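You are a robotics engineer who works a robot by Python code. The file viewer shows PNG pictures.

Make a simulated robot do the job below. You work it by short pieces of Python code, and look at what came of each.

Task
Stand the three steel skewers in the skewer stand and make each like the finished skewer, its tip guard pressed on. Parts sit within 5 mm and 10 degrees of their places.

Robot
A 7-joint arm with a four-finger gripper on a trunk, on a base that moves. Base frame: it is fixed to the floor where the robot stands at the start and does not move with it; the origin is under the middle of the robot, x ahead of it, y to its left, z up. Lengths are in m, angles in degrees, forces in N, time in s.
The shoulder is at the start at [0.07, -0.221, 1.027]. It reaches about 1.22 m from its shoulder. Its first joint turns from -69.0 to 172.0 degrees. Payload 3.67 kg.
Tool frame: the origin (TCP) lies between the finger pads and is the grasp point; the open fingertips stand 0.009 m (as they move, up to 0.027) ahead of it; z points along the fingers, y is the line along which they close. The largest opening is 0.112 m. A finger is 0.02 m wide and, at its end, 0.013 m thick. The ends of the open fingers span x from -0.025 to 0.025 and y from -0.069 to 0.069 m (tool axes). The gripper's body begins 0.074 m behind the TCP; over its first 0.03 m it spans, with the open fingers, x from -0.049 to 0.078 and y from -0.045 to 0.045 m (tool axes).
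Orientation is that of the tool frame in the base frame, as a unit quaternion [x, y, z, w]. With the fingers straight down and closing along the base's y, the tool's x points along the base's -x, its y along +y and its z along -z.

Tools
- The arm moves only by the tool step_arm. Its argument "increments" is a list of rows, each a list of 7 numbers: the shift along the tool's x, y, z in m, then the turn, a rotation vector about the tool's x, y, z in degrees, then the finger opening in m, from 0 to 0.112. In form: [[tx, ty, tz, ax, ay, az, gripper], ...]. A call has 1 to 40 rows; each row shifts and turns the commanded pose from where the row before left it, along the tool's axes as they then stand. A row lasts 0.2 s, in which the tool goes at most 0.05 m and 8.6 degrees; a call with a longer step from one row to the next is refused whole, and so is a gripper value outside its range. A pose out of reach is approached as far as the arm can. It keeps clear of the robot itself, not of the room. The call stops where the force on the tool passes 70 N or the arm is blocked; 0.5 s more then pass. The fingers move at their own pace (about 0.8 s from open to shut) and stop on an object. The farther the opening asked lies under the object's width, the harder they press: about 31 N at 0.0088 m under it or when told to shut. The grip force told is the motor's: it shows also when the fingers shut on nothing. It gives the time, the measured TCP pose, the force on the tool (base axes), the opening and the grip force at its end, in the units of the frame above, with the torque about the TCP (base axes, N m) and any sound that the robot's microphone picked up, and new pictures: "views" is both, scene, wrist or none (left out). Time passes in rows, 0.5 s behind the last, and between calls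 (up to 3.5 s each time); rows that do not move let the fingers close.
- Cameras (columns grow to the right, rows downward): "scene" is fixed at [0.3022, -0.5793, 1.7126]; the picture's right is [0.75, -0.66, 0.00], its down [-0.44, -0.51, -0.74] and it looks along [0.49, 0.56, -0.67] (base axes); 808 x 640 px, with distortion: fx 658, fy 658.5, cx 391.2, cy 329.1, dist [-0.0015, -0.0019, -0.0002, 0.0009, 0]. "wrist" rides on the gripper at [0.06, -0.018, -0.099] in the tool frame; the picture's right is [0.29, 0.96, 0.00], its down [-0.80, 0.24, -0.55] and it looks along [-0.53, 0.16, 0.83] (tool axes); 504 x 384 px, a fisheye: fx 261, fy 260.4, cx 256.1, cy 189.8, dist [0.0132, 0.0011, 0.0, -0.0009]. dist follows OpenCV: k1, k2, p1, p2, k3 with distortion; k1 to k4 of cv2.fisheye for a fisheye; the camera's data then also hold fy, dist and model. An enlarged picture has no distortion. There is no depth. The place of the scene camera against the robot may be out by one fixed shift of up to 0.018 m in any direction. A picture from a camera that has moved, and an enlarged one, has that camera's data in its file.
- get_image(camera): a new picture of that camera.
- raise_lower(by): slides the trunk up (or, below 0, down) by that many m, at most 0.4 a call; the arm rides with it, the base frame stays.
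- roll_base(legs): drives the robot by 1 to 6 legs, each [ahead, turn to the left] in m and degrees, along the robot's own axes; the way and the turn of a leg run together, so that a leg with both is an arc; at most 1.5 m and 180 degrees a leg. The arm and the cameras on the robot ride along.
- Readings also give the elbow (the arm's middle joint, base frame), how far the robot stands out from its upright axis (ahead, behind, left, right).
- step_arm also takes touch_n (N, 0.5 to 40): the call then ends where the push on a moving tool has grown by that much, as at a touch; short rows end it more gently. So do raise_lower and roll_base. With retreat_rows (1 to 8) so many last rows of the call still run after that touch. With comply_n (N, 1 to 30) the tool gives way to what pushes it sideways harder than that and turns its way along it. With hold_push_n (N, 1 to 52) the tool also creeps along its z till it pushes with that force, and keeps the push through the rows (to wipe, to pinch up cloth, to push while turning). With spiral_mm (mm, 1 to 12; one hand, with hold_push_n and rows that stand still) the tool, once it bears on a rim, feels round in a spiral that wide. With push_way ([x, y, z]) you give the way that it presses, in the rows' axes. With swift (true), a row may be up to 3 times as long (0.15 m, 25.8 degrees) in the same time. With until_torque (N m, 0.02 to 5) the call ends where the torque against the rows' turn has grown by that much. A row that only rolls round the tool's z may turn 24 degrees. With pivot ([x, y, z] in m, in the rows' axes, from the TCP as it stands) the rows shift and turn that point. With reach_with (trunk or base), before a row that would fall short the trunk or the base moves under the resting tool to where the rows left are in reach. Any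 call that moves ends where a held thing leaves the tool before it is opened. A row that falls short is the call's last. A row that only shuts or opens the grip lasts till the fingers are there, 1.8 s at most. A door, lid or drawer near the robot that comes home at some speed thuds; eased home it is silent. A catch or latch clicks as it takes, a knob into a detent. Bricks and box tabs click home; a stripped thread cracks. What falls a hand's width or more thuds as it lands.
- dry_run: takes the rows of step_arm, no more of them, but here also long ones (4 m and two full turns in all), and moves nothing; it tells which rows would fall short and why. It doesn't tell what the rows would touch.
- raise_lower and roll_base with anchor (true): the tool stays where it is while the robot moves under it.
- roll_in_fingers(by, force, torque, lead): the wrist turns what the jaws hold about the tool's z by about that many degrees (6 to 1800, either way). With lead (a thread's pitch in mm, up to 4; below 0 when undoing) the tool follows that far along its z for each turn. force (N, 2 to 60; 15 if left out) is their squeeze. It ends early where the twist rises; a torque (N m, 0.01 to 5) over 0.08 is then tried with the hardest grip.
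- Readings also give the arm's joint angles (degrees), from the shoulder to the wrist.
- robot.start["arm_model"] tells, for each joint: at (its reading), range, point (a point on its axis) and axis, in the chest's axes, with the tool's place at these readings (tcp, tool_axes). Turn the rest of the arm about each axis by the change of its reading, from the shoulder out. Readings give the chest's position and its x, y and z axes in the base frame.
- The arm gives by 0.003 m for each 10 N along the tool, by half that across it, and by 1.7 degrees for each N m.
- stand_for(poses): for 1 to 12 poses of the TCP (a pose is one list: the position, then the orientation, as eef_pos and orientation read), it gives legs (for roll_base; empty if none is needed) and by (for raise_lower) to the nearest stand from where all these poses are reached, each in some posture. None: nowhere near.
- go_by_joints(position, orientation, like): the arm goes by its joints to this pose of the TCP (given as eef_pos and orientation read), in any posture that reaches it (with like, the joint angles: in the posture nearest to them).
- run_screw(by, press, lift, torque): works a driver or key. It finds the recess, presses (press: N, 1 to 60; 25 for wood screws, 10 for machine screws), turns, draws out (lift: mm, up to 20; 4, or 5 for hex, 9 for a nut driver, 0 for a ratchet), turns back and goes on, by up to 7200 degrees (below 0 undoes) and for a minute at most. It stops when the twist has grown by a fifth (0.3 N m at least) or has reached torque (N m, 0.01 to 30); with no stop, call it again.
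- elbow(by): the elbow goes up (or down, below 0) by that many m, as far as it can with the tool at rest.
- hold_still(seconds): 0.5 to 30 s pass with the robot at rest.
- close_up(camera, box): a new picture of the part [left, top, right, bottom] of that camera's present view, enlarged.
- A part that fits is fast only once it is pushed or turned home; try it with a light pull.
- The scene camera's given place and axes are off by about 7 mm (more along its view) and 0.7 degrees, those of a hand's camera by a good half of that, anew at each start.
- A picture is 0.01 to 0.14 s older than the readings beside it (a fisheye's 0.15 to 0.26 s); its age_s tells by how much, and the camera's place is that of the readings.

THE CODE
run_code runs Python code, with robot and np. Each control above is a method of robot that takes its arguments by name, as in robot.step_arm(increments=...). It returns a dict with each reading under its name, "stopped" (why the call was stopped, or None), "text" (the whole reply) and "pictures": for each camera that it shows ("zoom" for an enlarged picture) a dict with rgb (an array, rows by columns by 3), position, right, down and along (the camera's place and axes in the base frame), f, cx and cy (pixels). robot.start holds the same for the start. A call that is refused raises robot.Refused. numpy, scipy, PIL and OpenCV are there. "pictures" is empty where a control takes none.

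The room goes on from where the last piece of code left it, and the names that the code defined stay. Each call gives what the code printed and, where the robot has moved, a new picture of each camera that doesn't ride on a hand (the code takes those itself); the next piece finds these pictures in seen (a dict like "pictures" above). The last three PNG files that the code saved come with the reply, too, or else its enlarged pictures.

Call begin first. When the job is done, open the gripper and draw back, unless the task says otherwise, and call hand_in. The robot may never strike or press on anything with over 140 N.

Request:
begin()

```text
The code runs in /workdir/runs/start0.
time_s: 0.0
eef_pos: [0.4682, 0.2185, 1.1703]
orientation: [0.0, 1.0, 0.0, 0.0]
wrist_force: [0.5, -1.2, 0.1]
ft_torque: [0.02, -0.02, -0.02]
finger_gap: 0.112
grip_force: 0.1
joint angles: [169.6, -5.3, 50.7, 100.3, -5.0, -69.1, 52.5]
elbow: [0.1867, -0.1429, 1.5302]
trunk travel left (down, up): [-0.475, 0.365]
robot x, y, heading: [-0.0004, 0.0011, 0.2]
stands out: [0.533, 0.28, 0.3, 0.3]
chest position: [-0.0012, 0.0001, 1.0269]
chest axes: [[1.0, 0.0, -0.0001], [0.0, 1.0, 0.0001], [0.0001, -0.0001, 1.0]]
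at 0 s; pictures: scene
```

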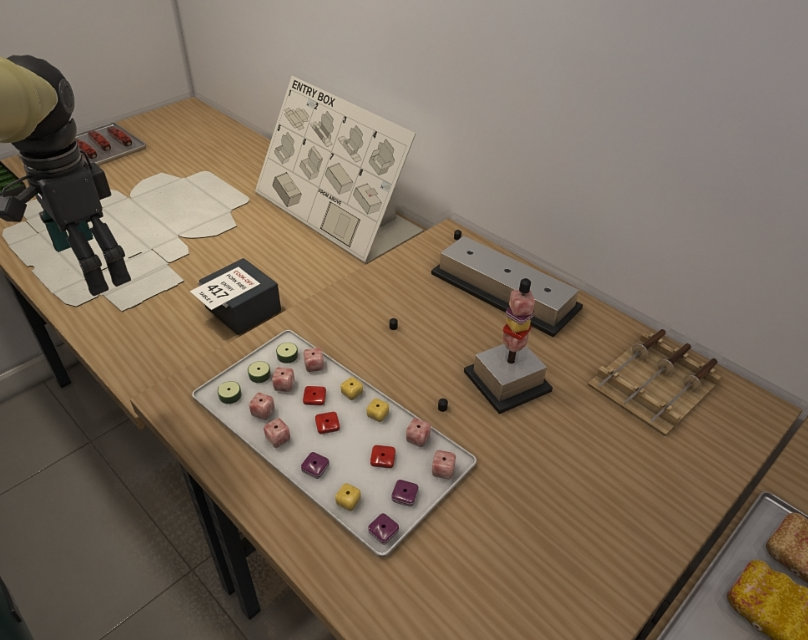

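```python
import numpy as np, cv2
from PIL import Image
print(robot.start.keys())
print(robot.start['arm_model'])
for k,v in robot.start['pictures'].items():
    print(k,{a:b for a,b in v.items() if a!='rgb'})
r=robot.close_up(camera='scene',box=[450,260,590,420])
print({a:b for a,b in r['pictures']['zoom'].items() if a!='rgb'})
r=robot.close_up(camera='scene',box=[575,310,735,440])
r=robot.close_up(camera='scene',box=[420,215,600,345])
```

```text
dict_keys(['stopped', 'text', 'time_s', 'eef_pos', 'orientation', 'wrist_force', 'ft_torque', 'finger_gap', 'grip_force', 'joint angles', 'elbow', 'trunk travel left (down, up)', 'robot x, y, heading', 'stands out', 'chest position', 'chest axes', 'pictures', 'arm_model'])
{'at': [169.6, -5.3, 50.69, 100.32, -5.05, -69.08, 52.55], 'range': [[-66.0, 170.0], [-23.0, 147.0], [-147.0, 147.0], [2.0, 144.0], [-164.0, 164.0], [-115.0, 115.0], [-172.0, 172.0]], 'point': [[0.0699, -0.1361, 0.0001], [0.0699, -0.2214, 0.0001], [0.0979, -0.207, 0.1529], [0.1857, -0.1452, 0.5026], [0.2834, -0.0229, 0.4818], [0.4688, 0.2191, 0.3652], [0.4688, 0.2191, 0.3102]], 'axis': [[0.0, -1.0, 0.0001], [0.9836, 0.0, -0.1805], [0.1797, 0.0924, 0.9794], [-0.7716, 0.6308, 0.0821], [0.5681, 0.7414, -0.3571], [0.7938, -0.6082, 0.0001], [0.0001, -0.0001, -1.0]], 'slides': [False, False, False, False, False, False, False], 'tcp': [0.4688, 0.2191, 0.1437], 'tool_axes': [[-1.0, 0.0001, -0.0001], [0.0001, 1.0, -0.0001], [0.0001, -0.0001, -1.0]]}
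scene {'position': array([ 0.3022, -0.5793,  1.7126]), 'right': array([ 0.7526, -0.6584,  0.    ]), 'down': array([-0.4442, -0.5078, -0.7381]), 'along': array([ 0.486 ,  0.5555, -0.6747]), 'f': 658.0, 'cx': 391.2, 'cy': 329.1, 'fy': 658.5, 'dist': array([-0.0015, -0.0019, -0.0002,  0.0009,  0.    ]), 'model': 'radial', 'age_s': 0.126}
wrist {'position': array([0.4079, 0.2016, 1.2709]), 'right': array([-2.890e-01,  9.573e-01,  6.000e-04]), 'down': array([0.7967, 0.2401, 0.5546]), 'along': array([ 0.5308,  0.1608, -0.8321]), 'f': 261.0, 'cx': 256.1, 'cy': 189.8, 'fy': 260.4, 'dist': array([ 0.0132,  0.0011,  0.    , -0.0009]), 'model': 'fisheye', 'age_s': 0.211}
{'position': array([ 0.3022, -0.5793,  1.7126]), 'right': array([ 0.7526, -0.6584,  0.    ]), 'down': array([-0.4442, -0.5078, -0.7381]), 'along': array([ 0.486 ,  0.5555, -0.6747]), 'f': 2640.2, 'cx': -112.6, 'cy': 276.8, 'age_s': 0.126}
at 0 s; pictures: 002_zoom.png, 003_zoom.png, 004_zoom.png
```

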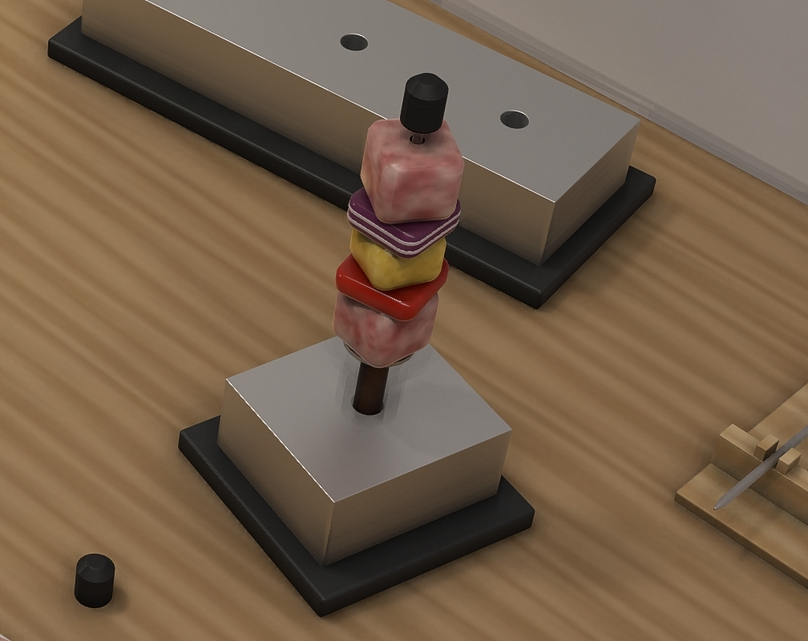

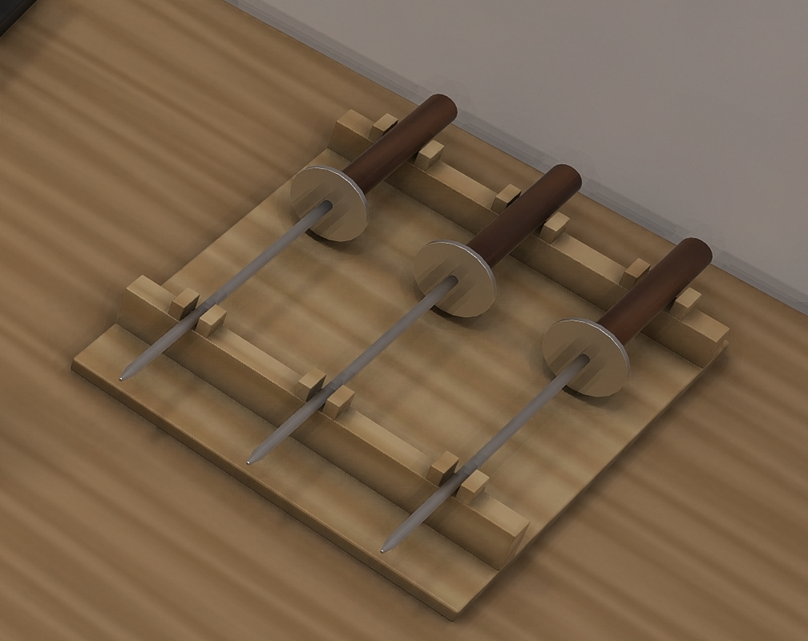

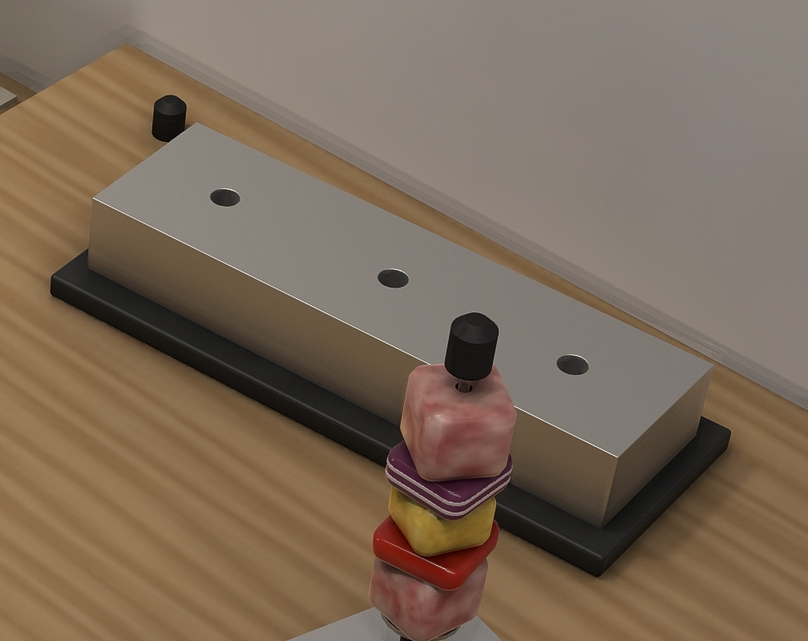

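```python
r=robot.close_up(camera='scene',box=[185,320,345,450])
r=robot.close_up(camera='scene',box=[290,370,490,560])
r=robot.get_image(camera='wrist')
Image.fromarray(r['pictures']['wrist']['rgb']).save('w.png')
```

```text
at 0 s; pictures: w.png
```

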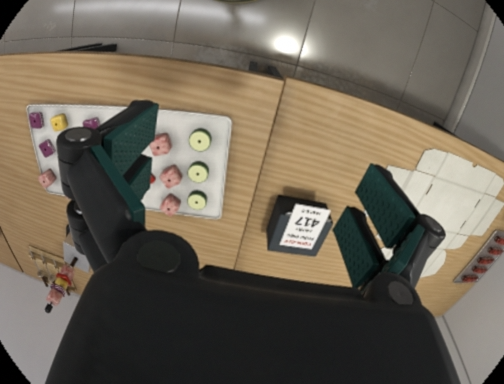

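```python
r=robot.close_up(camera='scene',box=[185,320,345,450])
r=robot.close_up(camera='scene',box=[290,370,490,560])
r=robot.close_up(camera='scene',box=[0,150,200,310])
```

```text
at 0 s; pictures: 008_zoom.png, 009_zoom.png, 010_zoom.png
```

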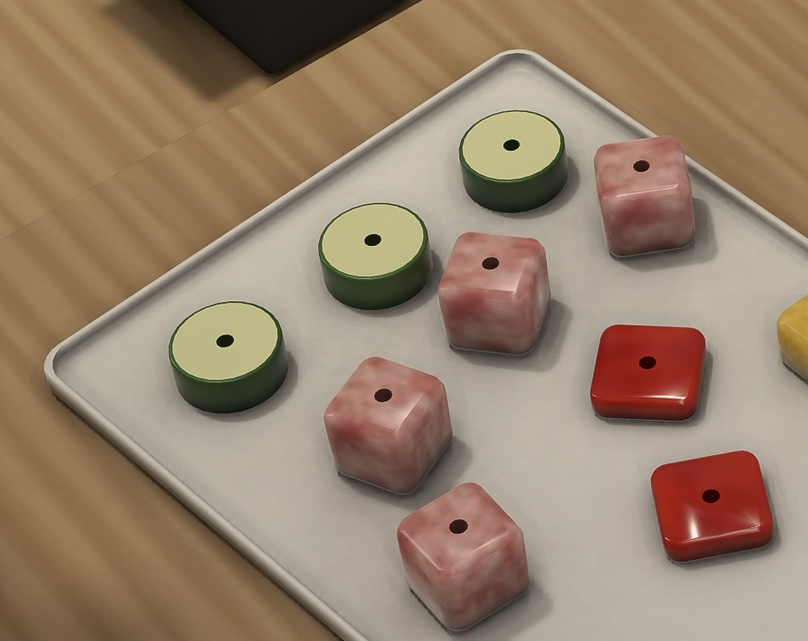

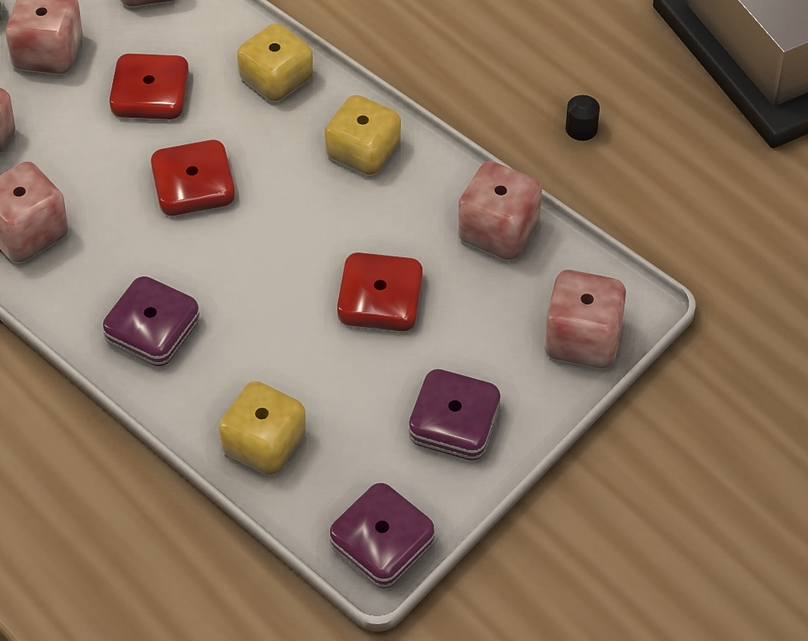

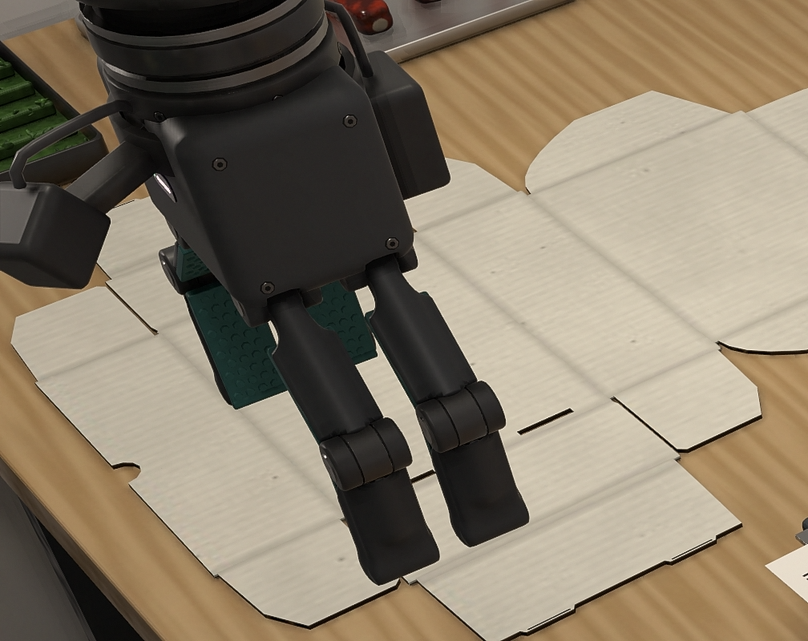

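```python
from scipy.spatial.transform import Rotation as Rot, Slerp
from scipy.optimize import least_squares
np.set_printoptions(precision=4,suppress=True,linewidth=160)
def camR(c): return np.stack([c['right'],c['down'],c['along']],1)
def ray_c(c,u,v):
    fy=c.get('fy',c['f']); K=np.array([[c['f'],0,c['cx']],[0,fy,c['cy']],[0,0,1.]])
    p=np.array([[[u,v]]],float)
    m=c.get('model')
    if m=='fisheye': x,y=cv2.fisheye.undistortPoints(p,K,np.array(c['dist'],float))[0,0]
    elif m=='radial': x,y=cv2.undistortPoints(p,K,np.array(c['dist'],float))[0,0]
    else: x,y=(u-c['cx'])/c['f'],(v-c['cy'])/fy
    d=np.array([x,y,1.]); return d/np.linalg.norm(d)
def ray(c,u,v): return camR(c)@ray_c(c,u,v)
def proj(c,P):
    P=np.atleast_2d(np.array(P,float)); q=(P-c['position'])@camR(c)
    fy=c.get('fy',c['f']); K=np.array([[c['f'],0,c['cx']],[0,fy,c['cy']],[0,0,1.]])
    m=c.get('model')
    if m=='fisheye': o=cv2.fisheye.projectPoints(q[None],np.zeros(3),np.zeros(3),K,np.array(c['dist'],float))[0][0]
    elif m=='radial': o=cv2.projectPoints(q,np.zeros(3),np.zeros(3),K,np.array(c['dist'],float))[0][:,0]
    else: o=np.stack([q[:,0]/q[:,2]*c['f']+c['cx'],q[:,1]/q[:,2]*fy+c['cy']],1)
    return o
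def onz(c,u,v,z):
    d=ray(c,u,v); return c['position']+d*(z-c['position'][2])/d[2]
def tri(rs):
    A=np.zeros((3,3));b=np.zeros(3)
    for o,d in rs:
        M=np.eye(3)-np.outer(d,d);A+=M;b+=M@o
    P=np.linalg.solve(A,b)
    return P,[np.linalg.norm(np.cross(P-o,d)) for o,d in rs]
S=robot.start['pictures']['scene'];W=robot.start['pictures']['wrist']
for a,b in [((229,390),(200,140)),((259,369),(198,172)),((287,350),(198,200)),((383,525),(37,120))]:
    print(tri([(S['position'],ray(S,*a)),(W['position'],ray(W,*b))]))
```

```text
(array([0.587 , 0.1622, 0.8905]), [np.float64(0.0018819545683729242), np.float64(0.0018819770314738554)])
(array([0.65  , 0.1702, 0.8891]), [np.float64(0.004241618666628286), np.float64(0.004241606460807109)])
(array([0.7147, 0.1805, 0.884 ]), [np.float64(0.0056033084072335225), np.float64(0.005603295490019528)])
(array([ 0.6276, -0.1903,  0.8703]), [np.float64(0.0010599296809982338), np.float64(0.0010585041025892529)])
at 0 s; pictures: none, as the robot has not moved
```

```python
for n,(u,v,z) in dict(h1=(470,253,.90),h2=(507,271,.90),h3=(547,290,.90),model=(511,361,.90),g1=(457,236,.865),g2=(393,326,.865),g3=(443,407,.865),
  tip1=(598,386,.885),end1=(663,331,.885),tip2=(624,403,.885),end2=(687,345,.885),tip3=(651,421,.885),end3=(714,361,.885),
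  tc1=(132,402,.86),tc2=(448,218,.86),tc3=(800,410,.86),wall=(620,305,.86),tr1=(192,394,.865),tr2=(288,329,.865),tr3=(477,460,.865),tr4=(383,556,.865),card=(293,77,1.05),lab=(243,258,.91)).items():
    print(n,onz(S,u,v,z))
```

```text
h1 [1.1672 0.1588 0.9   ]
h2 [1.1787 0.0665 0.9   ]
h3 [ 1.1915 -0.0257  0.9   ]
model [ 0.9901 -0.1091  0.9   ]
g1 [1.2295 0.2551 0.865 ]
g2 [0.9211 0.1229 0.865 ]
g3 [ 0.8502 -0.0859  0.865 ]
tip1 [ 1.0688 -0.2377  0.885 ]
end1 [ 1.2747 -0.2342  0.885 ]
tip2 [ 1.0694 -0.289   0.885 ]
end2 [ 1.2741 -0.2835  0.885 ]
tip3 [ 1.0694 -0.34    0.885 ]
end3 [ 1.273  -0.3368  0.885 ]
tc1 [0.4598 0.276  0.86  ]
tc2 [1.272  0.3262 0.86  ]
tc3 [ 1.3032 -0.4854  0.86  ]
wall [ 1.3075 -0.1248  0.86  ]
tr1 [0.545 0.22  0.865]
tr2 [0.7645 0.2486 0.865 ]
tr3 [ 0.8138 -0.1988  0.865 ]
tr4 [ 0.5972 -0.2247  0.865 ]
card [1.221  0.8546 1.05  ]
lab [0.7937 0.4442 0.91  ]
at 0 s; pictures: none, as the robot has not moved
```

```python
ST={'r':robot.start}
def upd(r):
    if 'eef_pos' in r: ST['r']=r
    return r
def pos(): return np.array(ST['r']['eef_pos'],float)
def ori(): return Rot.from_quat(ST['r']['orientation'])
GR={'g':0.112}
def brief(r,extra=''):
    print(extra,'t',r.get('time_s'),'pos',np.array(r['eef_pos']),'F',r['wrist_force'],'T',r['ft_torque'],'gap',r['finger_gap'],'gf',r['grip_force'],'stop',r['stopped'])
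def rows_to(p0,R0,p1,R1,g,step=0.04,astep=7.5,n=None):
    dR=(R0.inv()*R1).as_rotvec(); d=np.array(p1)-p0
    if n is None: n=max(1,int(np.ceil(max(np.linalg.norm(d)/step,np.degrees(np.linalg.norm(dR))/astep))))
    rows=[];R=R0
    for i in range(n):
        t=R.inv().apply(d/n); rows.append([*map(float,t),*map(float,np.degrees(dR/n)),float(g)]); R=R*Rot.from_rotvec(dR/n)
    return rows
def move(p=None,R=None,g=None,step=0.04,astep=7.5,quiet=False,**kw):
    if g is not None: GR['g']=g
    p=pos() if p is None else np.array(p,float); R=ori() if R is None else R
    rows=rows_to(pos(),ori(),p,R,GR['g'],step,astep)
    for i in range(0,len(rows),40):
        r=upd(robot.step_arm(increments=rows[i:i+40],**kw))
        if r['stopped']: break
    if not quiet or r['stopped']: brief(r,'err %.1fmm %.2fdeg'%(np.linalg.norm(pos()-p)*1e3,np.degrees((ori().inv()*R).magnitude())))
    return r
def dry(p,R):
    rows=rows_to(pos(),ori(),np.array(p,float),R,GR['g'],0.05,8)
    if len(rows)>40: rows=rows_to(pos(),ori(),np.array(p,float),R,GR['g'],n=40)
    return robot.dry_run(increments=rows)['text']
def frame(z,x):
    z=np.array(z,float);z/=np.linalg.norm(z);x=np.array(x,float);x=x-z*(x@z);x/=np.linalg.norm(x)
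    return Rot.from_matrix(np.stack([x,np.cross(z,x),z],1))
def down(yaw=0): return Rot.from_euler('z',yaw,degrees=True)*Rot.from_quat([0,1,0,0])
def wimg(name='w.png',scale=2):
    c=robot.get_image(camera='wrist')['pictures']['wrist']; c['tp']=pos();c['tR']=ori()
    if name: Image.fromarray(c['rgb']).resize((504*scale,384*scale),Image.LANCZOS).save(name)
    return c
def zoom(box,cam='wrist',name=None):
    c=robot.close_up(camera=cam,box=[int(round(b)) for b in box])['pictures']['zoom']; c['tp']=pos();c['tR']=ori()
    if name: Image.fromarray(c['rgb']).save(name)
    return c
print(onz(S,400,639,.86),onz(S,250,510,.86),onz(S,135,405,.86))
R1=Rot.from_euler('y',60,degrees=True)*down(0)
print(R1.as_matrix())
print(dry([0.42,0.22,1.2],R1))
print(robot.stand_for(poses=[[1.167,0.159,1.05,0,1,0,0],[1.23,0.255,0.89,0,1,0,0],[1.15,-0.34,0.9,0,1,0,0],[0.6,-0.19,0.89,0,1,0,0],[0.59,0.16,0.89,0,1,0,0]])['text'])
```

```text
[ 0.5413 -0.3227  0.86  ] [ 0.4986 -0.0378  0.86  ] [0.4607 0.2663 0.86  ]
[[-0.5    0.    -0.866]
 [ 0.     1.     0.   ]
 [ 0.866  0.    -0.5  ]]
every row is in reach
legs: [[0.0, -14.0], [0.3092, 0.0], [0.0, 104.0]]
by: -0.3
at 0 s; pictures: scene
```

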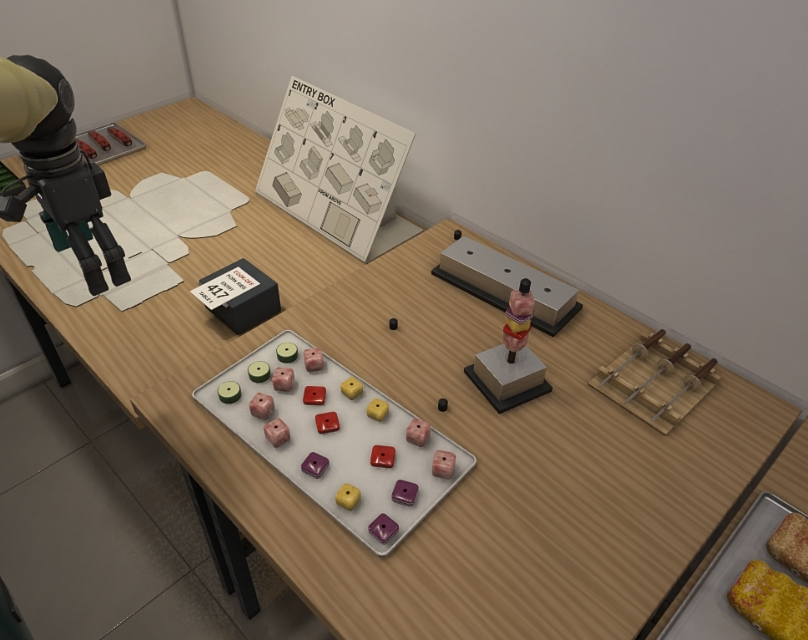

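```python
r=move([0.42,0.22,1.2],R1)
print(r['text'])
c=wimg()
```

```text
err 1.9mm 0.43deg t 2.1 pos [0.4212 0.2186 1.1997] F [-0.5, -0.3, -0.4] T [0.0, 0.0, 0.01] gap 0.112 gf 0.0 stop None
time_s: 2.1
eef_pos: [0.4212, 0.2186, 1.1997]
orientation: [0.0, 0.868, -0.001, -0.497]
wrist_force: [-0.5, -0.3, -0.4]
ft_torque: [0.0, 0.0, 0.01]
finger_gap: 0.112
grip_force: 0.0
joint angles: [142.5, 0.7, 60.3, 90.7, 19.1, -100.8, 62.2]
elbow: [0.3992, -0.1957, 1.4285]
joints allow a turn about the tool's z of: [90.0, -310.0]
trunk travel left (down, up): [-0.475, 0.365]
robot x, y, heading: [-0.0004, 0.0011, 0.2]
stands out: [0.68, 0.28, 0.3, 0.302]
chest position: [-0.0012, -0.0, 1.0266]
chest axes: [[1.0, 0.0, -0.0001], [0.0, 1.0, 0.0002], [0.0001, -0.0002, 1.0]]
at 2 s; pictures: scene, w.png
```

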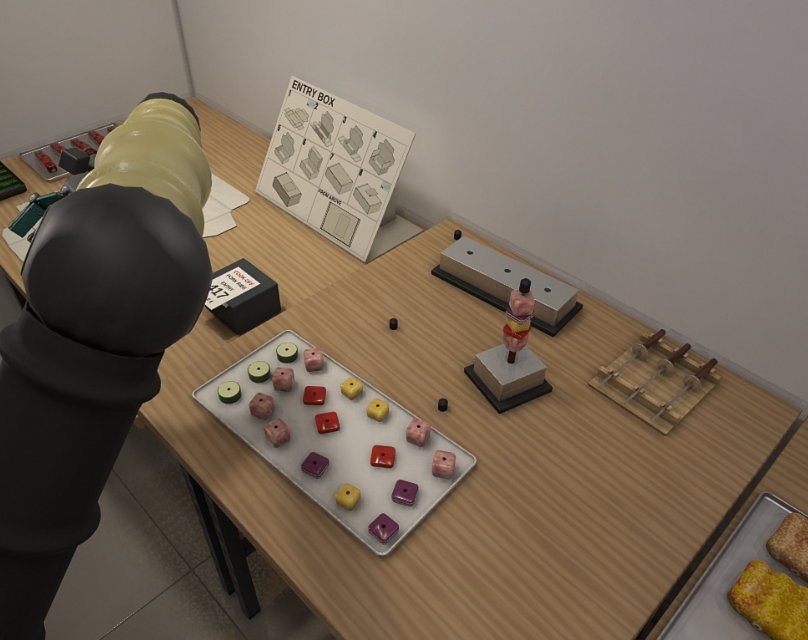

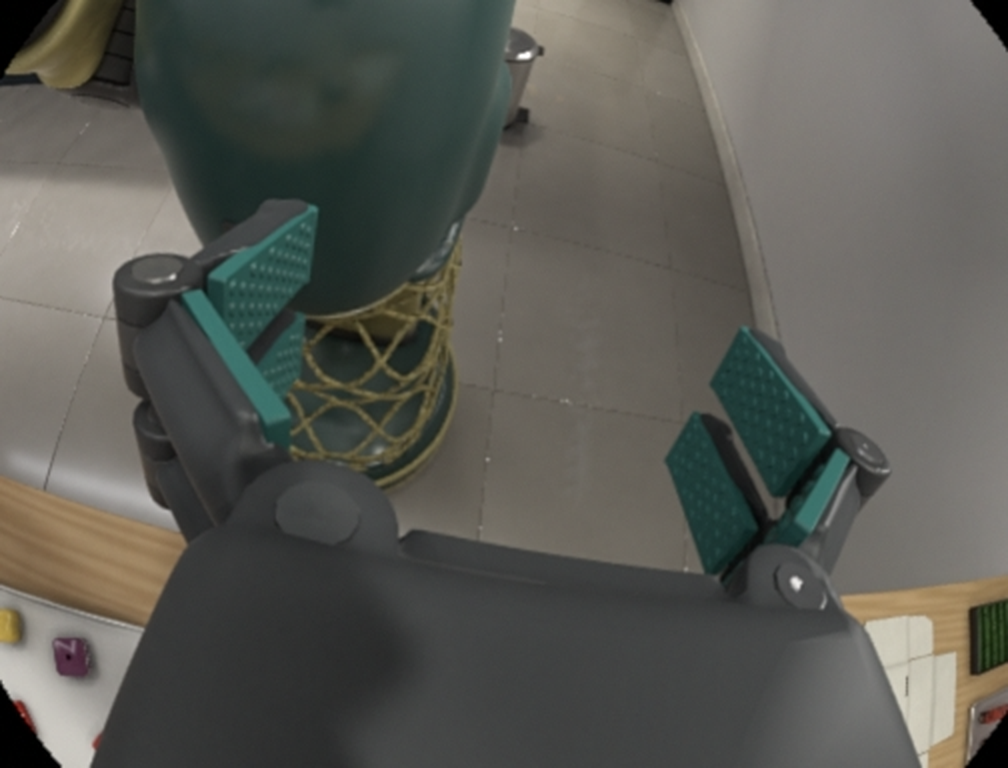

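```python
AM=robot.start['arm_model']; Q0=np.array(AM['at']); QR=np.array(AM['range']); AP=np.array(AM['point']); AX=np.array(AM['axis']); AX/=np.linalg.norm(AX,axis=1)[:,None]
TA=np.array(AM['tool_axes']).T
def rod(a,t):
    K=np.array([[0,-a[2],a[1]],[a[2],0,-a[0]],[-a[1],a[0],0]]); return np.eye(3)+np.sin(t)*K+(1-np.cos(t))*K@K
def fk(q):
    R=np.eye(3);t=np.zeros(3);ps=[];axs=[]
    for i in range(7):
        ps.append(R@AP[i]+t);axs.append(R@AX[i])
        Ri=rod(AX[i],np.radians(q[i]-Q0[i])); t=t+R@(AP[i]-Ri@AP[i]); R=R@Ri
    return R@np.array(AM['tcp'])+t,R@TA,np.array(ps),np.array(axs)
def ik(p,R,q0,it=60):
    q=np.array(q0,float);mid=QR.mean(1);hw=(QR[:,1]-QR[:,0])/2
    for k in range(it):
        P,M,ps,axs=fk(q)
        e=np.r_[p-P,0.3*Rot.from_matrix(R@M.T).as_rotvec()]
        J=np.r_[np.cross(axs,P-ps).T,0.3*axs.T]
        Ji=J.T@np.linalg.inv(J@J.T+1e-4*np.eye(6))
        dq=Ji@e
        if k<it-10: dq+=(np.eye(7)-Ji@J)@(-0.3*((q-mid)/hw)**5)
        m=np.abs(dq).max()
        if m>0.3:dq*=0.3/m
        q=np.clip(q+np.degrees(dq),QR[:,0],QR[:,1])
    return q,np.linalg.norm(e),ps
print(fk(ST['r']['joint angles'])[0]+ST['r']['chest position'])
print('leg',onz(S,252,612,0),onz(S,228,592,0),onz(S,65,384,0))
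def test(bx,by,hd,cz,poses,verbose=False):
    Rb=Rot.from_euler('z',hd,degrees=True);out=[]
    for n,p,R in poses:
        q,e,ps=ik(Rb.inv().apply(np.array(p)-[bx,by,cz]),(Rb.inv()*R).as_matrix(),[70,40,30,70,0,-40,0],40)
        mg=np.minimum(q-QR[:,0],QR[:,1]-q)[:6].min()
        out.append(-e*1e3 if e>2e-3 else mg)
        if verbose: print(n,q.round(0),'e %.4f'%e,'elbow',(Rb.apply(ps[3])+[bx,by,cz]).round(2))
    return np.array(out)
tl=np.radians(25)
poses=[('sk3',[1.14,-0.34,.9],down()),('sk1',[1.14,-0.24,.9],down()),('h1',[1.167,.159,1.08],down()),('h1l',[1.167,.159,.95],down()),('h3',[1.19,-.026,1.08],down()),
 ('pl1',[1.167,.159,.98],frame([1,0,0],[0,0,1])),('pl3',[1.19,-.026,.98],frame([1,0,0],[0,0,1])),('t1',[.63,-.19,.89],down()),('t2',[.6,.09,.89],down()),('t3',[.6,-.05,.89],down()),('t1h',[.63,-.19,1.05],down()),('g1',[1.23,.255,.885],down())]
for bx,by,hd,cz in [(0.2,0,30,1.2),(0.2,0,45,1.2),(0.2,0.1,45,1.2),(0.2,0.1,45,1.35),(0.2,0.1,45,1.05),(0.2,-0.1,60,1.2),(0.2,-0.1,60,1.35),(0.2,0.15,20,1.2),(0.2,0.15,20,1.35),(0.2,0.0,70,1.35)]:
    print(bx,by,hd,cz,test(bx,by,hd,cz,poses).round(0))
```

```text
[0.4192 0.2205 1.2002]
leg [0.536  0.2435 0.    ] [0.5167 0.3322 0.    ] [0.4768 1.3746 0.    ]
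0.2 0 30 1.2 [  33.   35.   38.   38.   34.    7.    3. -181.  -54. -196. -166.   32.]
0.2 0 45 1.2 [  30.   29.   30.   39.   26.    1.    2. -218. -154. -290. -211.   47.]
0.2 0.1 45 1.2 [  34.   30.   26.   34.   26.    1.    7. -125. -261. -295. -132.   50.]
0.2 0.1 45 1.35 [  38.   36.   36.   48.   31.   10.   14.   -9.  -96. -116. -130.   54.]
0.2 0.1 45 1.05 [  33.   30.   21.   25.   24.  -67.  -49. -138. -208. -275.  -23.   39.]
0.2 -0.1 60 1.2 [  33.   29.   29.   36.   28.   23.   12. -276. -121. -294. -260.   53.]
0.2 -0.1 60 1.35 [  34.   33.   37.   49.   31.   21.   22. -106.    0. -114. -284.   50.]
0.2 0.15 20 1.2 [  41.   41.   38.   38.   36.    5.    6.  -68. -137. -185.  -73.   32.]
0.2 0.15 20 1.35 [ 58.  57.  38.  37.  46.  18.  19.   3. -12. -46. -72.  31.]
0.2 0.0 70 1.35 [  48.   42.   30.   36.   33.   26.   25.  -34. -119. -141. -152.   54.]
at 2 s; pictures: none, as the robot has not moved
```

```python
import time
t0=time.time()
res=[]
for sx in [0.22,0.27,0.32]:
  for sy in [-0.3,-0.15,0.0,0.15]:
    for hd in [0,30,60]:
      for cz in [1.2,1.36]:
        o=Rot.from_euler('z',hd,degrees=True).apply([0.07,-0.221,0])
        bx,by=sx-o[0],sy-o[1]
        if bx>0.24: continue
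        m=test(bx,by,hd,cz,poses); res.append((m[:-1].min(),sx,sy,round(bx,2),round(by,2),hd,cz,m.round(0)))
res.sort(key=lambda a:-a[0])
for a in res[:14]: print(a)
print(time.time()-t0)
```

```text
(np.float64(4.476197730117406), 0.27, 0.0, np.float64(0.2), np.float64(0.22), 0, 1.36, array([ 38.,  46.,  26.,  24.,  34.,  22.,  24.,  12.,   5.,   4.,   5., -24.]))
(np.float64(4.4545842524012755), 0.27, 0.0, np.float64(0.1), np.float64(0.16), 30, 1.36, array([ 38.,  49.,  48.,  48.,  53.,  15.,  19.,  12.,   5.,   4.,   4., -23.]))
(np.float64(2.8139104042422787), 0.22, -0.15, np.float64(0.15), np.float64(0.07), 0, 1.2, array([ 42.,  37.,   8.,  10.,  22.,  38.,   6.,   5.,   5.,   3.,   5., -82.]))
(np.float64(2.7608931745313043), 0.22, -0.15, np.float64(-0.01), np.float64(-0.1), 60, 1.2, array([ 40.,  39.,  13.,  19.,  29.,  28.,  11.,   5.,  10.,   3.,   5., -93.]))
(np.float64(2.6911287992361963), 0.22, -0.15, np.float64(0.05), np.float64(0.01), 30, 1.2, array([ 46.,  51.,  12.,  19.,  29.,   6.,   3.,   5.,  10.,   3.,   5., -90.]))
(np.float64(1.6173761215138711), 0.22, 0.0, np.float64(0.15), np.float64(0.22), 0, 1.2, array([ 29.,  42.,  23.,  23.,  31.,  42.,   7.,  10.,   3.,   2.,   6., -44.]))
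(np.float64(1.590195787910858), 0.22, 0.0, np.float64(0.05), np.float64(0.16), 30, 1.2, array([ 29.,  42.,  38.,  40.,  33.,   3.,   6.,  10.,   2.,   2.,  10., -47.]))
(np.float64(-2.2528017074827265), 0.32, 0.15, np.float64(0.15), np.float64(0.31), 30, 1.36, array([28., 48., 44., 56., 43., 17., 26., 18., -2.,  5.,  1., 44.]))
(np.float64(-7.705753791688566), 0.22, 0.0, np.float64(0.05), np.float64(0.16), 30, 1.36, array([ -8.,  31.,  39.,  32.,  35.,  16.,  20.,  17.,  10.,  10.,  10., -69.]))
(np.float64(-9.641456844009966), 0.22, 0.0, np.float64(0.15), np.float64(0.22), 0, 1.36, array([-10.,  31.,  23.,  21.,  31.,  23.,  25.,  17.,  10.,  10.,  10., -73.]))
(np.float64(-10.81995458779439), 0.32, 0.0, np.float64(0.15), np.float64(0.16), 30, 1.36, array([ 54.,  57.,  47.,  48.,  46.,  15.,  18.,   8.,   1.,  -5., -11.,  32.]))
(np.float64(-10.891869126716792), 0.27, -0.3, np.float64(0.1), np.float64(-0.14), 30, 1.2, array([  47.,   50.,  -11.,   -7.,   38.,   12.,    5.,    1.,   13.,    5.,    0., -110.]))
(np.float64(-12.433596797593225), 0.27, -0.15, np.float64(0.2), np.float64(0.07), 0, 1.36, array([ 44.,  38.,  17.,  15.,  27.,  13.,  22.,   7.,  12.,   6., -12., -70.]))
(np.float64(-12.793107643448518), 0.27, -0.15, np.float64(0.1), np.float64(0.01), 30, 1.36, array([ 53.,  57.,  39.,  37.,  50.,  18.,  15.,   7.,  12.,   6., -13., -67.]))
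19.364477396011353
at 2 s; pictures: none, as the robot has not moved
```

```python
test(0.1,0.16,30,1.36,poses,True);print()
test(0.07,0.16,30,1.25,poses,True);print()
test(0.03,0.18,30,1.25,poses,True);print()
```

```text
sk3 [ 98.  57.   9.  40. -19. -56. -15.] e 0.0000 elbow [ 0.74 -0.22  1.36]
sk1 [104.  52.   5.  51. -21. -50.  -6.] e 0.0000 elbow [ 0.75 -0.19  1.41]
h1 [116.  25.   4.  58. -17. -57.  18.] e 0.0000 elbow [0.76 0.04 1.53]
h1l [104.  25.   7.  53. -16. -52.  17.] e 0.0000 elbow [0.78 0.05 1.44]
h3 [117.  36.   1.  55. -19. -59.   7.] e 0.0000 elbow [ 0.76 -0.07  1.52]
pl1 [ 52.  55. 102.  85. 149. -63. -66.] e 0.0000 elbow [ 0.7  -0.21  1.16]
pl3 [ 57.  68.  90.  84. 145. -56. -51.] e 0.0000 elbow [ 0.67 -0.31  1.24]
t1 [132.  42. -39. 132. -29.  14.   4.] e 0.0000 elbow [ 0.71 -0.17  1.59]
t2 [119.  14.  -7. 139.   1.  21.  13.] e 0.0000 elbow [0.73 0.12 1.57]
t3 [122.  28. -22. 140. -15.  23.   9.] e 0.0000 elbow [ 0.75 -0.02  1.57]
t1h [159.  32. -52. 139. -20.  -3.  -9.] e 0.0000 elbow [ 0.57 -0.17  1.75]
g1 [ 85.  18.  14.  21. -13. -64.  17.] e 0.0207 elbow [0.75 0.13 1.21]

sk3 [107.  55.   5.  37. -20. -64. -14.] e 0.0000 elbow [ 0.71 -0.22  1.3 ]
sk1 [113.  50.   1.  49. -22. -58.  -6.] e 0.0000 elbow [ 0.72 -0.18  1.35]
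h1 [118.  24.   4.  49. -16. -68.  16.] e 0.0000 elbow [0.72 0.04 1.44]
h1l [110.  25.   6.  48. -16. -61.  16.] e 0.0000 elbow [0.75 0.05 1.37]
h3 [120.  35.   0.  45. -17. -70.   5.] e 0.0000 elbow [ 0.73 -0.06  1.43]
pl1 [ 62.  58. 100.  88. 157. -62. -73.] e 0.0000 elbow [ 0.69 -0.23  1.11]
pl3 [ 72.  71.  83.  87. 154. -52. -58.] e 0.0000 elbow [ 0.65 -0.32  1.18]
t1 [151.  36. -47. 134. -25.  -0.  -2.] e 0.0000 elbow [ 0.59 -0.17  1.59]
t2 [136.  11. -12. 142.  -5.   7.  18.] e 0.0000 elbow [0.62 0.1  1.59]
t3 [140.  24. -30. 143. -20.   9.  12.] e 0.0000 elbow [ 0.63 -0.03  1.59]
t1h [161.  16. -56. 137.  21. -21. -46.] e 0.0000 elbow [ 0.48 -0.05  1.71]
g1 [ 83.  16.  14.   2. -11. -81.  14.] e 0.0311 elbow [0.75 0.12 1.22]

sk3 [ 80.  51.  17.   2.  -8. -81. -22.] e 0.0174 elbow [ 0.68 -0.18  1.23]
sk1 [100.  49.   8.  31. -18. -67. -11.] e 0.0000 elbow [ 0.69 -0.14  1.28]
h1 [111.  25.   6.  35. -14. -76.  12.] e 0.0000 elbow [0.7  0.07 1.39]
h1l [102.  25.   8.  34. -14. -68.  12.] e 0.0000 elbow [0.72 0.07 1.32]
h3 [108.  35.   5.  26. -15. -80.   1.] e 0.0000 elbow [ 0.71 -0.02  1.35]
pl1 [ 63.  57.  99.  82. 157. -57. -71.] e 0.0000 elbow [ 0.65 -0.2   1.12]
pl3 [ 72.  69.  83.  80. 152. -47. -55.] e 0.0000 elbow [ 0.62 -0.29  1.18]
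t1 [152.  38. -46. 129. -17.  -6. -10.] e 0.0000 elbow [ 0.55 -0.17  1.59]
t2 [137.  14. -15. 138.  -9.   3.  19.] e 0.0000 elbow [0.59 0.09 1.59]
t3 [142.  26. -31. 138. -20.   3.  10.] e 0.0000 elbow [ 0.59 -0.04  1.59]
t1h [158.  17. -56. 131.  23. -24. -48.] e 0.0000 elbow [ 0.47 -0.03  1.7 ]
g1 [ 83.  17.  15.   2. -11. -80.  12.] e 0.0641 elbow [0.71 0.13 1.22]
at 2 s; pictures: none, as the robot has not moved
```

```python
r=move([0.55,0.0,1.12],down(0))
r=upd(robot.raise_lower(by=0.3));brief(r)
r=upd(robot.roll_base(legs=[[0,64],[0.19,0],[0,-34]]));print(r['text'])
```

```text
err 1.9mm 0.70deg t 4.2 pos [0.5499 0.0016 1.121 ] F [0.7, 0.9, -0.6] T [0.0, 0.0, 0.01] gap 0.112 gf 0.1 stop None
 t 8.4 pos [0.55   0.0023 1.4184] F [0.4, 0.8, 0.3] T [-0.01, 0.01, -0.02] gap 0.112 gf 0.0 stop None
time_s: 14.7
eef_pos: [0.5602, 0.4448, 1.4186]
orientation: [-0.258, 0.966, -0.001, -0.003]
wrist_force: [1.5, 0.1, 0.1]
ft_torque: [0.0, 0.03, 0.01]
finger_gap: 0.112
grip_force: 0.0
joint angles: [159.4, 18.4, 46.6, 112.5, -29.2, -68.8, 54.4]
elbow: [0.4974, -0.0081, 1.7865]
trunk travel left (down, up): [-0.774, 0.066]
robot x, y, heading: [0.0845, 0.1684, 29.7]
stands out: [0.615, 0.28, 0.3, 0.45]
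chest position: [0.0851, 0.1692, 1.3264]
chest axes: [[0.8673, 0.4977, 0.0001], [-0.4977, 0.8673, 0.0007], [0.0003, -0.0007, 1.0]]
at 15 s; pictures: scene
```

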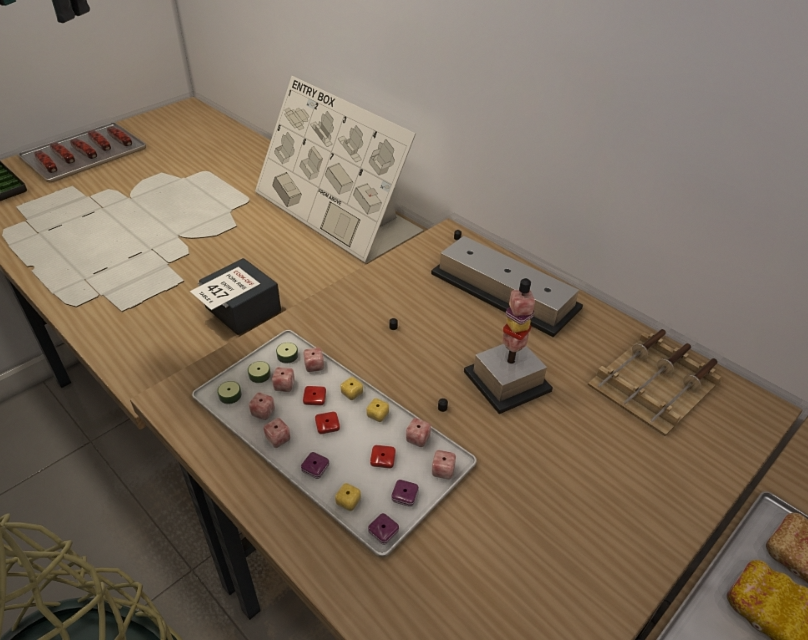

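```python
print(dry([0.75,0.1,1.2],down(0)))
r=move([0.75,0.1,1.2],down(0));print(r['joint angles'],r['elbow'])
r=move([0.72,0.03,1.02],down(0));print(r['joint angles'],r['elbow'])
c=wimg()
z=zoom([190,20,320,120],name='z.png');print({a:b for a,b in z.items() if a!='rgb'},z['rgb'].shape)
print({a:b for a,b in c.items() if a!='rgb'})
```

```text
every row is in reach
err 2.0mm 0.16deg t 17.7 pos [0.7485 0.0998 1.2013] F [0.0, 0.6, 0.5] T [-0.02, -0.01, 0.02] gap 0.112 gf 0.0 stop None
[167.6, 47.6, 3.8, 127.3, -59.9, -57.9, 64.5] [0.5413, -0.2644, 1.6645]
err 1.7mm 0.16deg t 19.3 pos [0.7197 0.0305 1.0184] F [-0.2, 0.6, -0.6] T [-0.04, -0.03, 0.01] gap 0.112 gf 0.0 stop None
[156.2, 52.2, -8.7, 132.2, -83.4, -41.2, 74.3] [0.6008, -0.2673, 1.5985]
{'position': array([0.66  , 0.0123, 1.1186]), 'right': array([-0.2886,  0.9574,  0.0002]), 'down': array([0.7985, 0.2405, 0.552 ]), 'along': array([ 0.5285,  0.1595, -0.8338]), 'f': 849.6, 'cx': 256.4, 'cy': 698.5, 'age_s': 0.202, 'tp': array([0.7197, 0.0305, 1.0184]), 'tR': Rotation.from_matrix(array([[-1.   , -0.002, -0.002],
                            [-0.002,  1.   , -0.   ],
                            [ 0.002,  0.   , -1.   ]]))} (504, 504, 3)
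{'position': array([0.66  , 0.0123, 1.1186]), 'right': array([-0.2886,  0.9574,  0.0002]), 'down': array([0.7985, 0.2405, 0.552 ]), 'along': array([ 0.5285,  0.1595, -0.8338]), 'f': 261.0, 'cx': 256.1, 'cy': 189.8, 'fy': 260.4, 'dist': array([ 0.0132,  0.0011,  0.    , -0.0009]), 'model': 'fisheye', 'age_s': 0.202, 'tp': array([0.7197, 0.0305, 1.0184]), 'tR': Rotation.from_matrix(array([[-1.   , -0.002, -0.002],
                            [-0.002,  1.   , -0.   ],
                            [ 0.002,  0.   , -1.   ]]))}
at 19 s; pictures: scene, w.png, z.png
```

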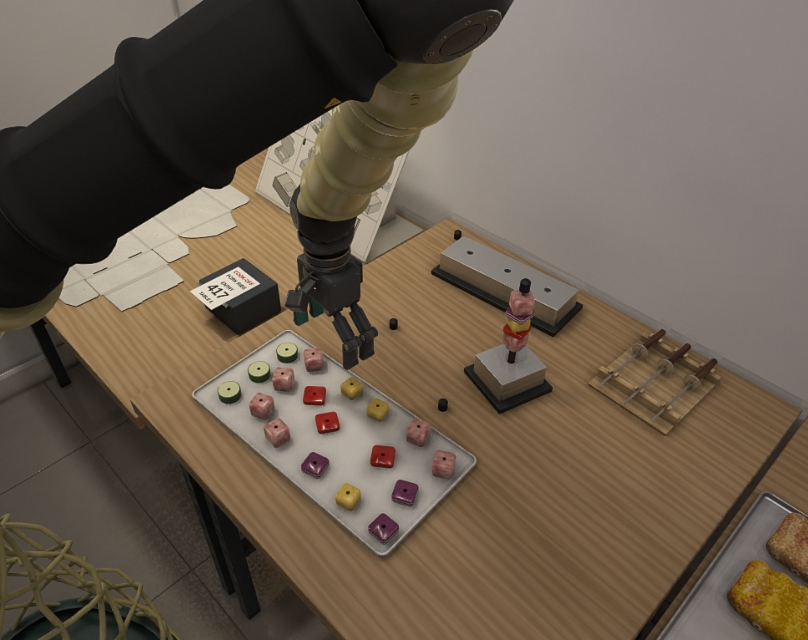

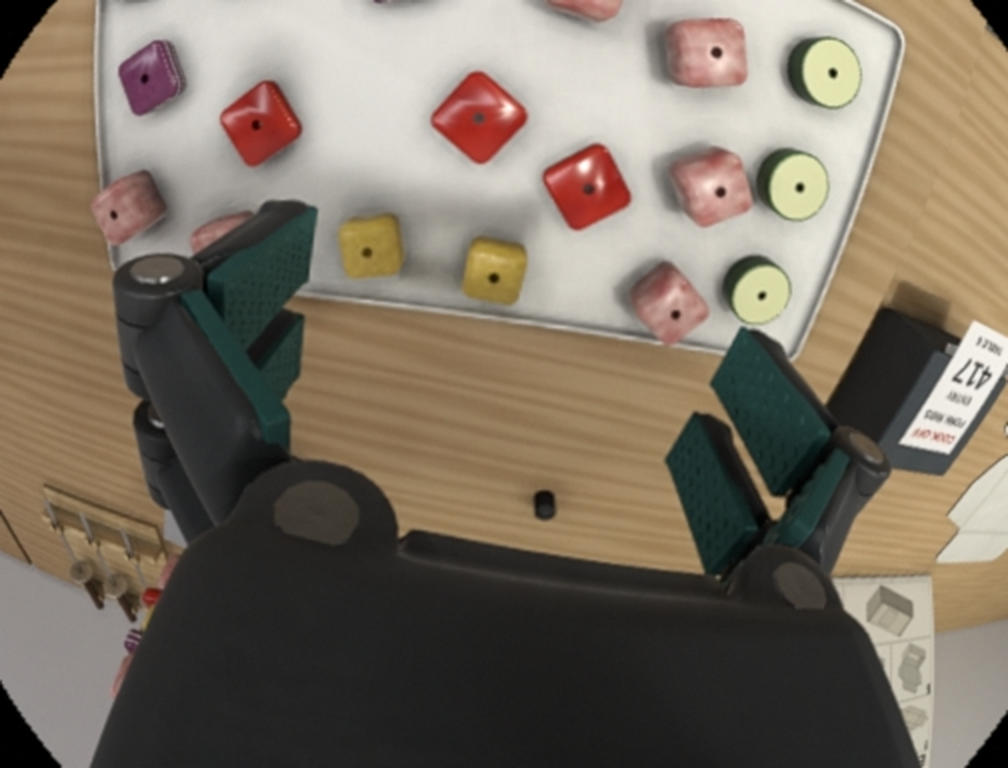

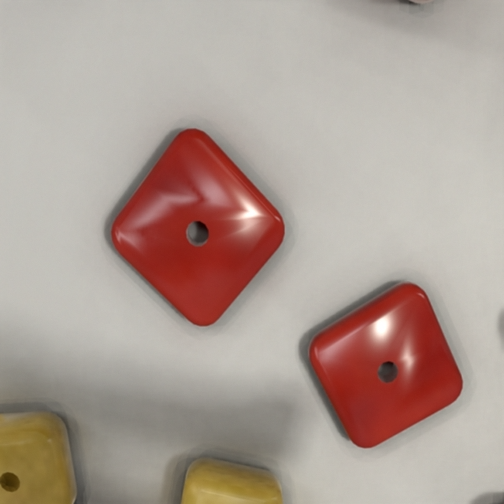

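```python
init={'z1':(833,73,.885),'z2':(800,187,.885),'z3':(762,296,.885),'m1':(716,52,.895),'m2':(720,191,.895),'m3':(675,314,.895),'y1':(494,278,.888),'y2':(367,252,.888),'r1':(588,188,.878),'r2':(479,118,.878),'r3':(256,125,.878),'o1':(144,79,.878),'m4':(113,215,.895)}
PT={k:onz(c,u/2,v/2,z) for k,(u,v,z) in init.items()}
for k,v in PT.items(): print(k,v)
def zoom_at(c,P,size=84,name=None):
    u,v=proj(c,P)[0]; h=size/2
    u=np.clip(u,h,504-h);v=np.clip(v,h,384-h)
    return zoom([u-h,v-h,u+h,v+h],name=name)
def find_hole(z,P,rad=0.0026,search=0.012,dbg=False):
    u,v=proj(z,P)[0]; dep=(np.array(P)-z['position'])@z['along']; s=z['f']/dep
    g=z['rgb'].astype(np.float32).max(2); g=cv2.GaussianBlur(g,(0,0),1.0)
    r=rad*s
    dog=cv2.GaussianBlur(g,(0,0),r*1.6)-cv2.GaussianBlur(g,(0,0),r*0.55)
    yy,xx=np.mgrid[:g.shape[0],:g.shape[1]]
    dog[(xx-u)**2+(yy-v)**2>(search*s)**2]=-1e3
    y,x=np.unravel_index(dog.argmax(),dog.shape)
    if dog[y,x]<8: return None
    from scipy.ndimage import map_coordinates as mc
    cx,cy=float(x),float(y)
    for it in range(2):
        th=np.linspace(0,2*np.pi,48,endpoint=False); rr=np.arange(0.3*r,2.3*r,0.25)
        pr=mc(g,[cy+np.outer(np.sin(th),rr),cx+np.outer(np.cos(th),rr)],order=1,mode='nearest')
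        gr=np.gradient(pr,axis=1); k=gr.argmax(1)
        pts=np.c_[cx+np.cos(th)*rr[k],cy+np.sin(th)*rr[k]].astype(np.float32)
        keep=np.ones(len(pts),bool)
        for j in range(3):
            (ex,ey),(a,b),an=cv2.fitEllipse(pts[keep]); t=np.radians(an)
            d=pts-[ex,ey]; q=np.c_[(d[:,0]*np.cos(t)+d[:,1]*np.sin(t))/(a/2),(-d[:,0]*np.sin(t)+d[:,1]*np.cos(t))/(b/2)]
            e=np.abs(np.linalg.norm(q,axis=1)-1); keep=e<max(np.percentile(e,80),0.04)
        cx,cy=ex,ey
    return dict(uv=(cx,cy),ax=(a/s,b/s),res=float(np.mean(e)),score=float(dog[y,x]))
OBS=[]
def visible(c,P):
    u,v=proj(c,P)[0]
    if not(20<u<484 and 15<v<250): return False
    if u<165 and v>92: return False
    if u>325 and v>155: return False
    return np.hypot(u-256,v-190)<235
def collect(keys):
    c=wimg(None);n=0
    for k in keys:
        if not visible(c,PT[k]): continue
        z=zoom_at(c,PT[k],60); h=find_hole(z,PT[k])
        if h and h['res']<0.08:
            OBS.append(dict(k=k,d=ray_c(z,*h['uv']),cp=z['position'],cR=camR(z),tp=pos(),tR=ori(),h=h,view=VI[0]));n+=1
    VI[0]+=1
    return n
VI=[0]
t0=time.time();print(collect(list(PT)),time.time()-t0)
for o in OBS: print(o['k'],o['h'])
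```

```text
z1 [0.5998 0.1509 0.885 ]
z2 [0.6594 0.1588 0.885 ]
z3 [0.7198 0.1672 0.885 ]
m1 [0.6205 0.089  0.895 ]
m2 [0.6775 0.115  0.895 ]
m3 [0.7416 0.1204 0.895 ]
y1 [0.7532 0.0314 0.888 ]
y2 [ 0.7564 -0.0304  0.888 ]
r1 [0.7002 0.0612 0.878 ]
r2 [0.6835 0.0041 0.878 ]
r3 [ 0.7086 -0.0998  0.878 ]
o1 [ 0.6924 -0.1705  0.878 ]
m4 [ 0.7628 -0.1748  0.895 ]
10 8.98548674583435
z1 {'uv': (203.21607971191406, 299.3675231933594), 'ax': (np.float64(0.004888235683388583), np.float64(0.007756051253316244)), 'res': 0.011102724778913088, 'score': 95.20755767822266}
z2 {'uv': (219.80348205566406, 283.5224609375), 'ax': (np.float64(0.004753561699531194), np.float64(0.006809330888563905)), 'res': 0.008949633306512493, 'score': 98.19146728515625}
z3 {'uv': (229.84324645996094, 265.9888610839844), 'ax': (np.float64(0.004554106028378075), np.float64(0.006231183412272102)), 'res': 0.007790765564076332, 'score': 102.04550170898438}
m1 {'uv': (230.2445831298828, 259.6871643066406), 'ax': (np.float64(0.005269642347712058), np.float64(0.007320145874346149)), 'res': 0.0098543539573534, 'score': 64.98529052734375}
m2 {'uv': (230.77798461914062, 282.8599548339844), 'ax': (np.float64(0.005032846871745333), np.float64(0.006445693014717449)), 'res': 0.009543236370262614, 'score': 70.67089080810547}
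y1 {'uv': (255.5668487548828, 260.2620849609375), 'ax': (np.float64(0.005226463712893659), np.float64(0.005567859676079608)), 'res': 0.008277832707757485, 'score': 55.54845428466797}
y2 {'uv': (264.44061279296875, 269.26544189453125), 'ax': (np.float64(0.005095282344887035), np.float64(0.00597690342554524)), 'res': 0.009519355546316971, 'score': 24.82347869873047}
r1 {'uv': (243.4271697998047, 274.8992614746094), 'ax': (np.float64(0.005251767532581962), np.float64(0.0058589082766452045)), 'res': 0.014817346143231012, 'score': 58.83281707763672}
r2 {'uv': (256.472412109375, 270.2243347167969), 'ax': (np.float64(0.004967958666122942), np.float64(0.00572163382641175)), 'res': 0.015540067503276139, 'score': 50.742820739746094}
r3 {'uv': (283.62408447265625, 279.0289306640625), 'ax': (np.float64(0.005055328493357944), np.float64(0.0069991054496193646)), 'res': 0.01130789593211403, 'score': 42.68331527709961}
at 19 s; pictures: 035_zoom.png, 036_zoom.png, 037_zoom.png
```

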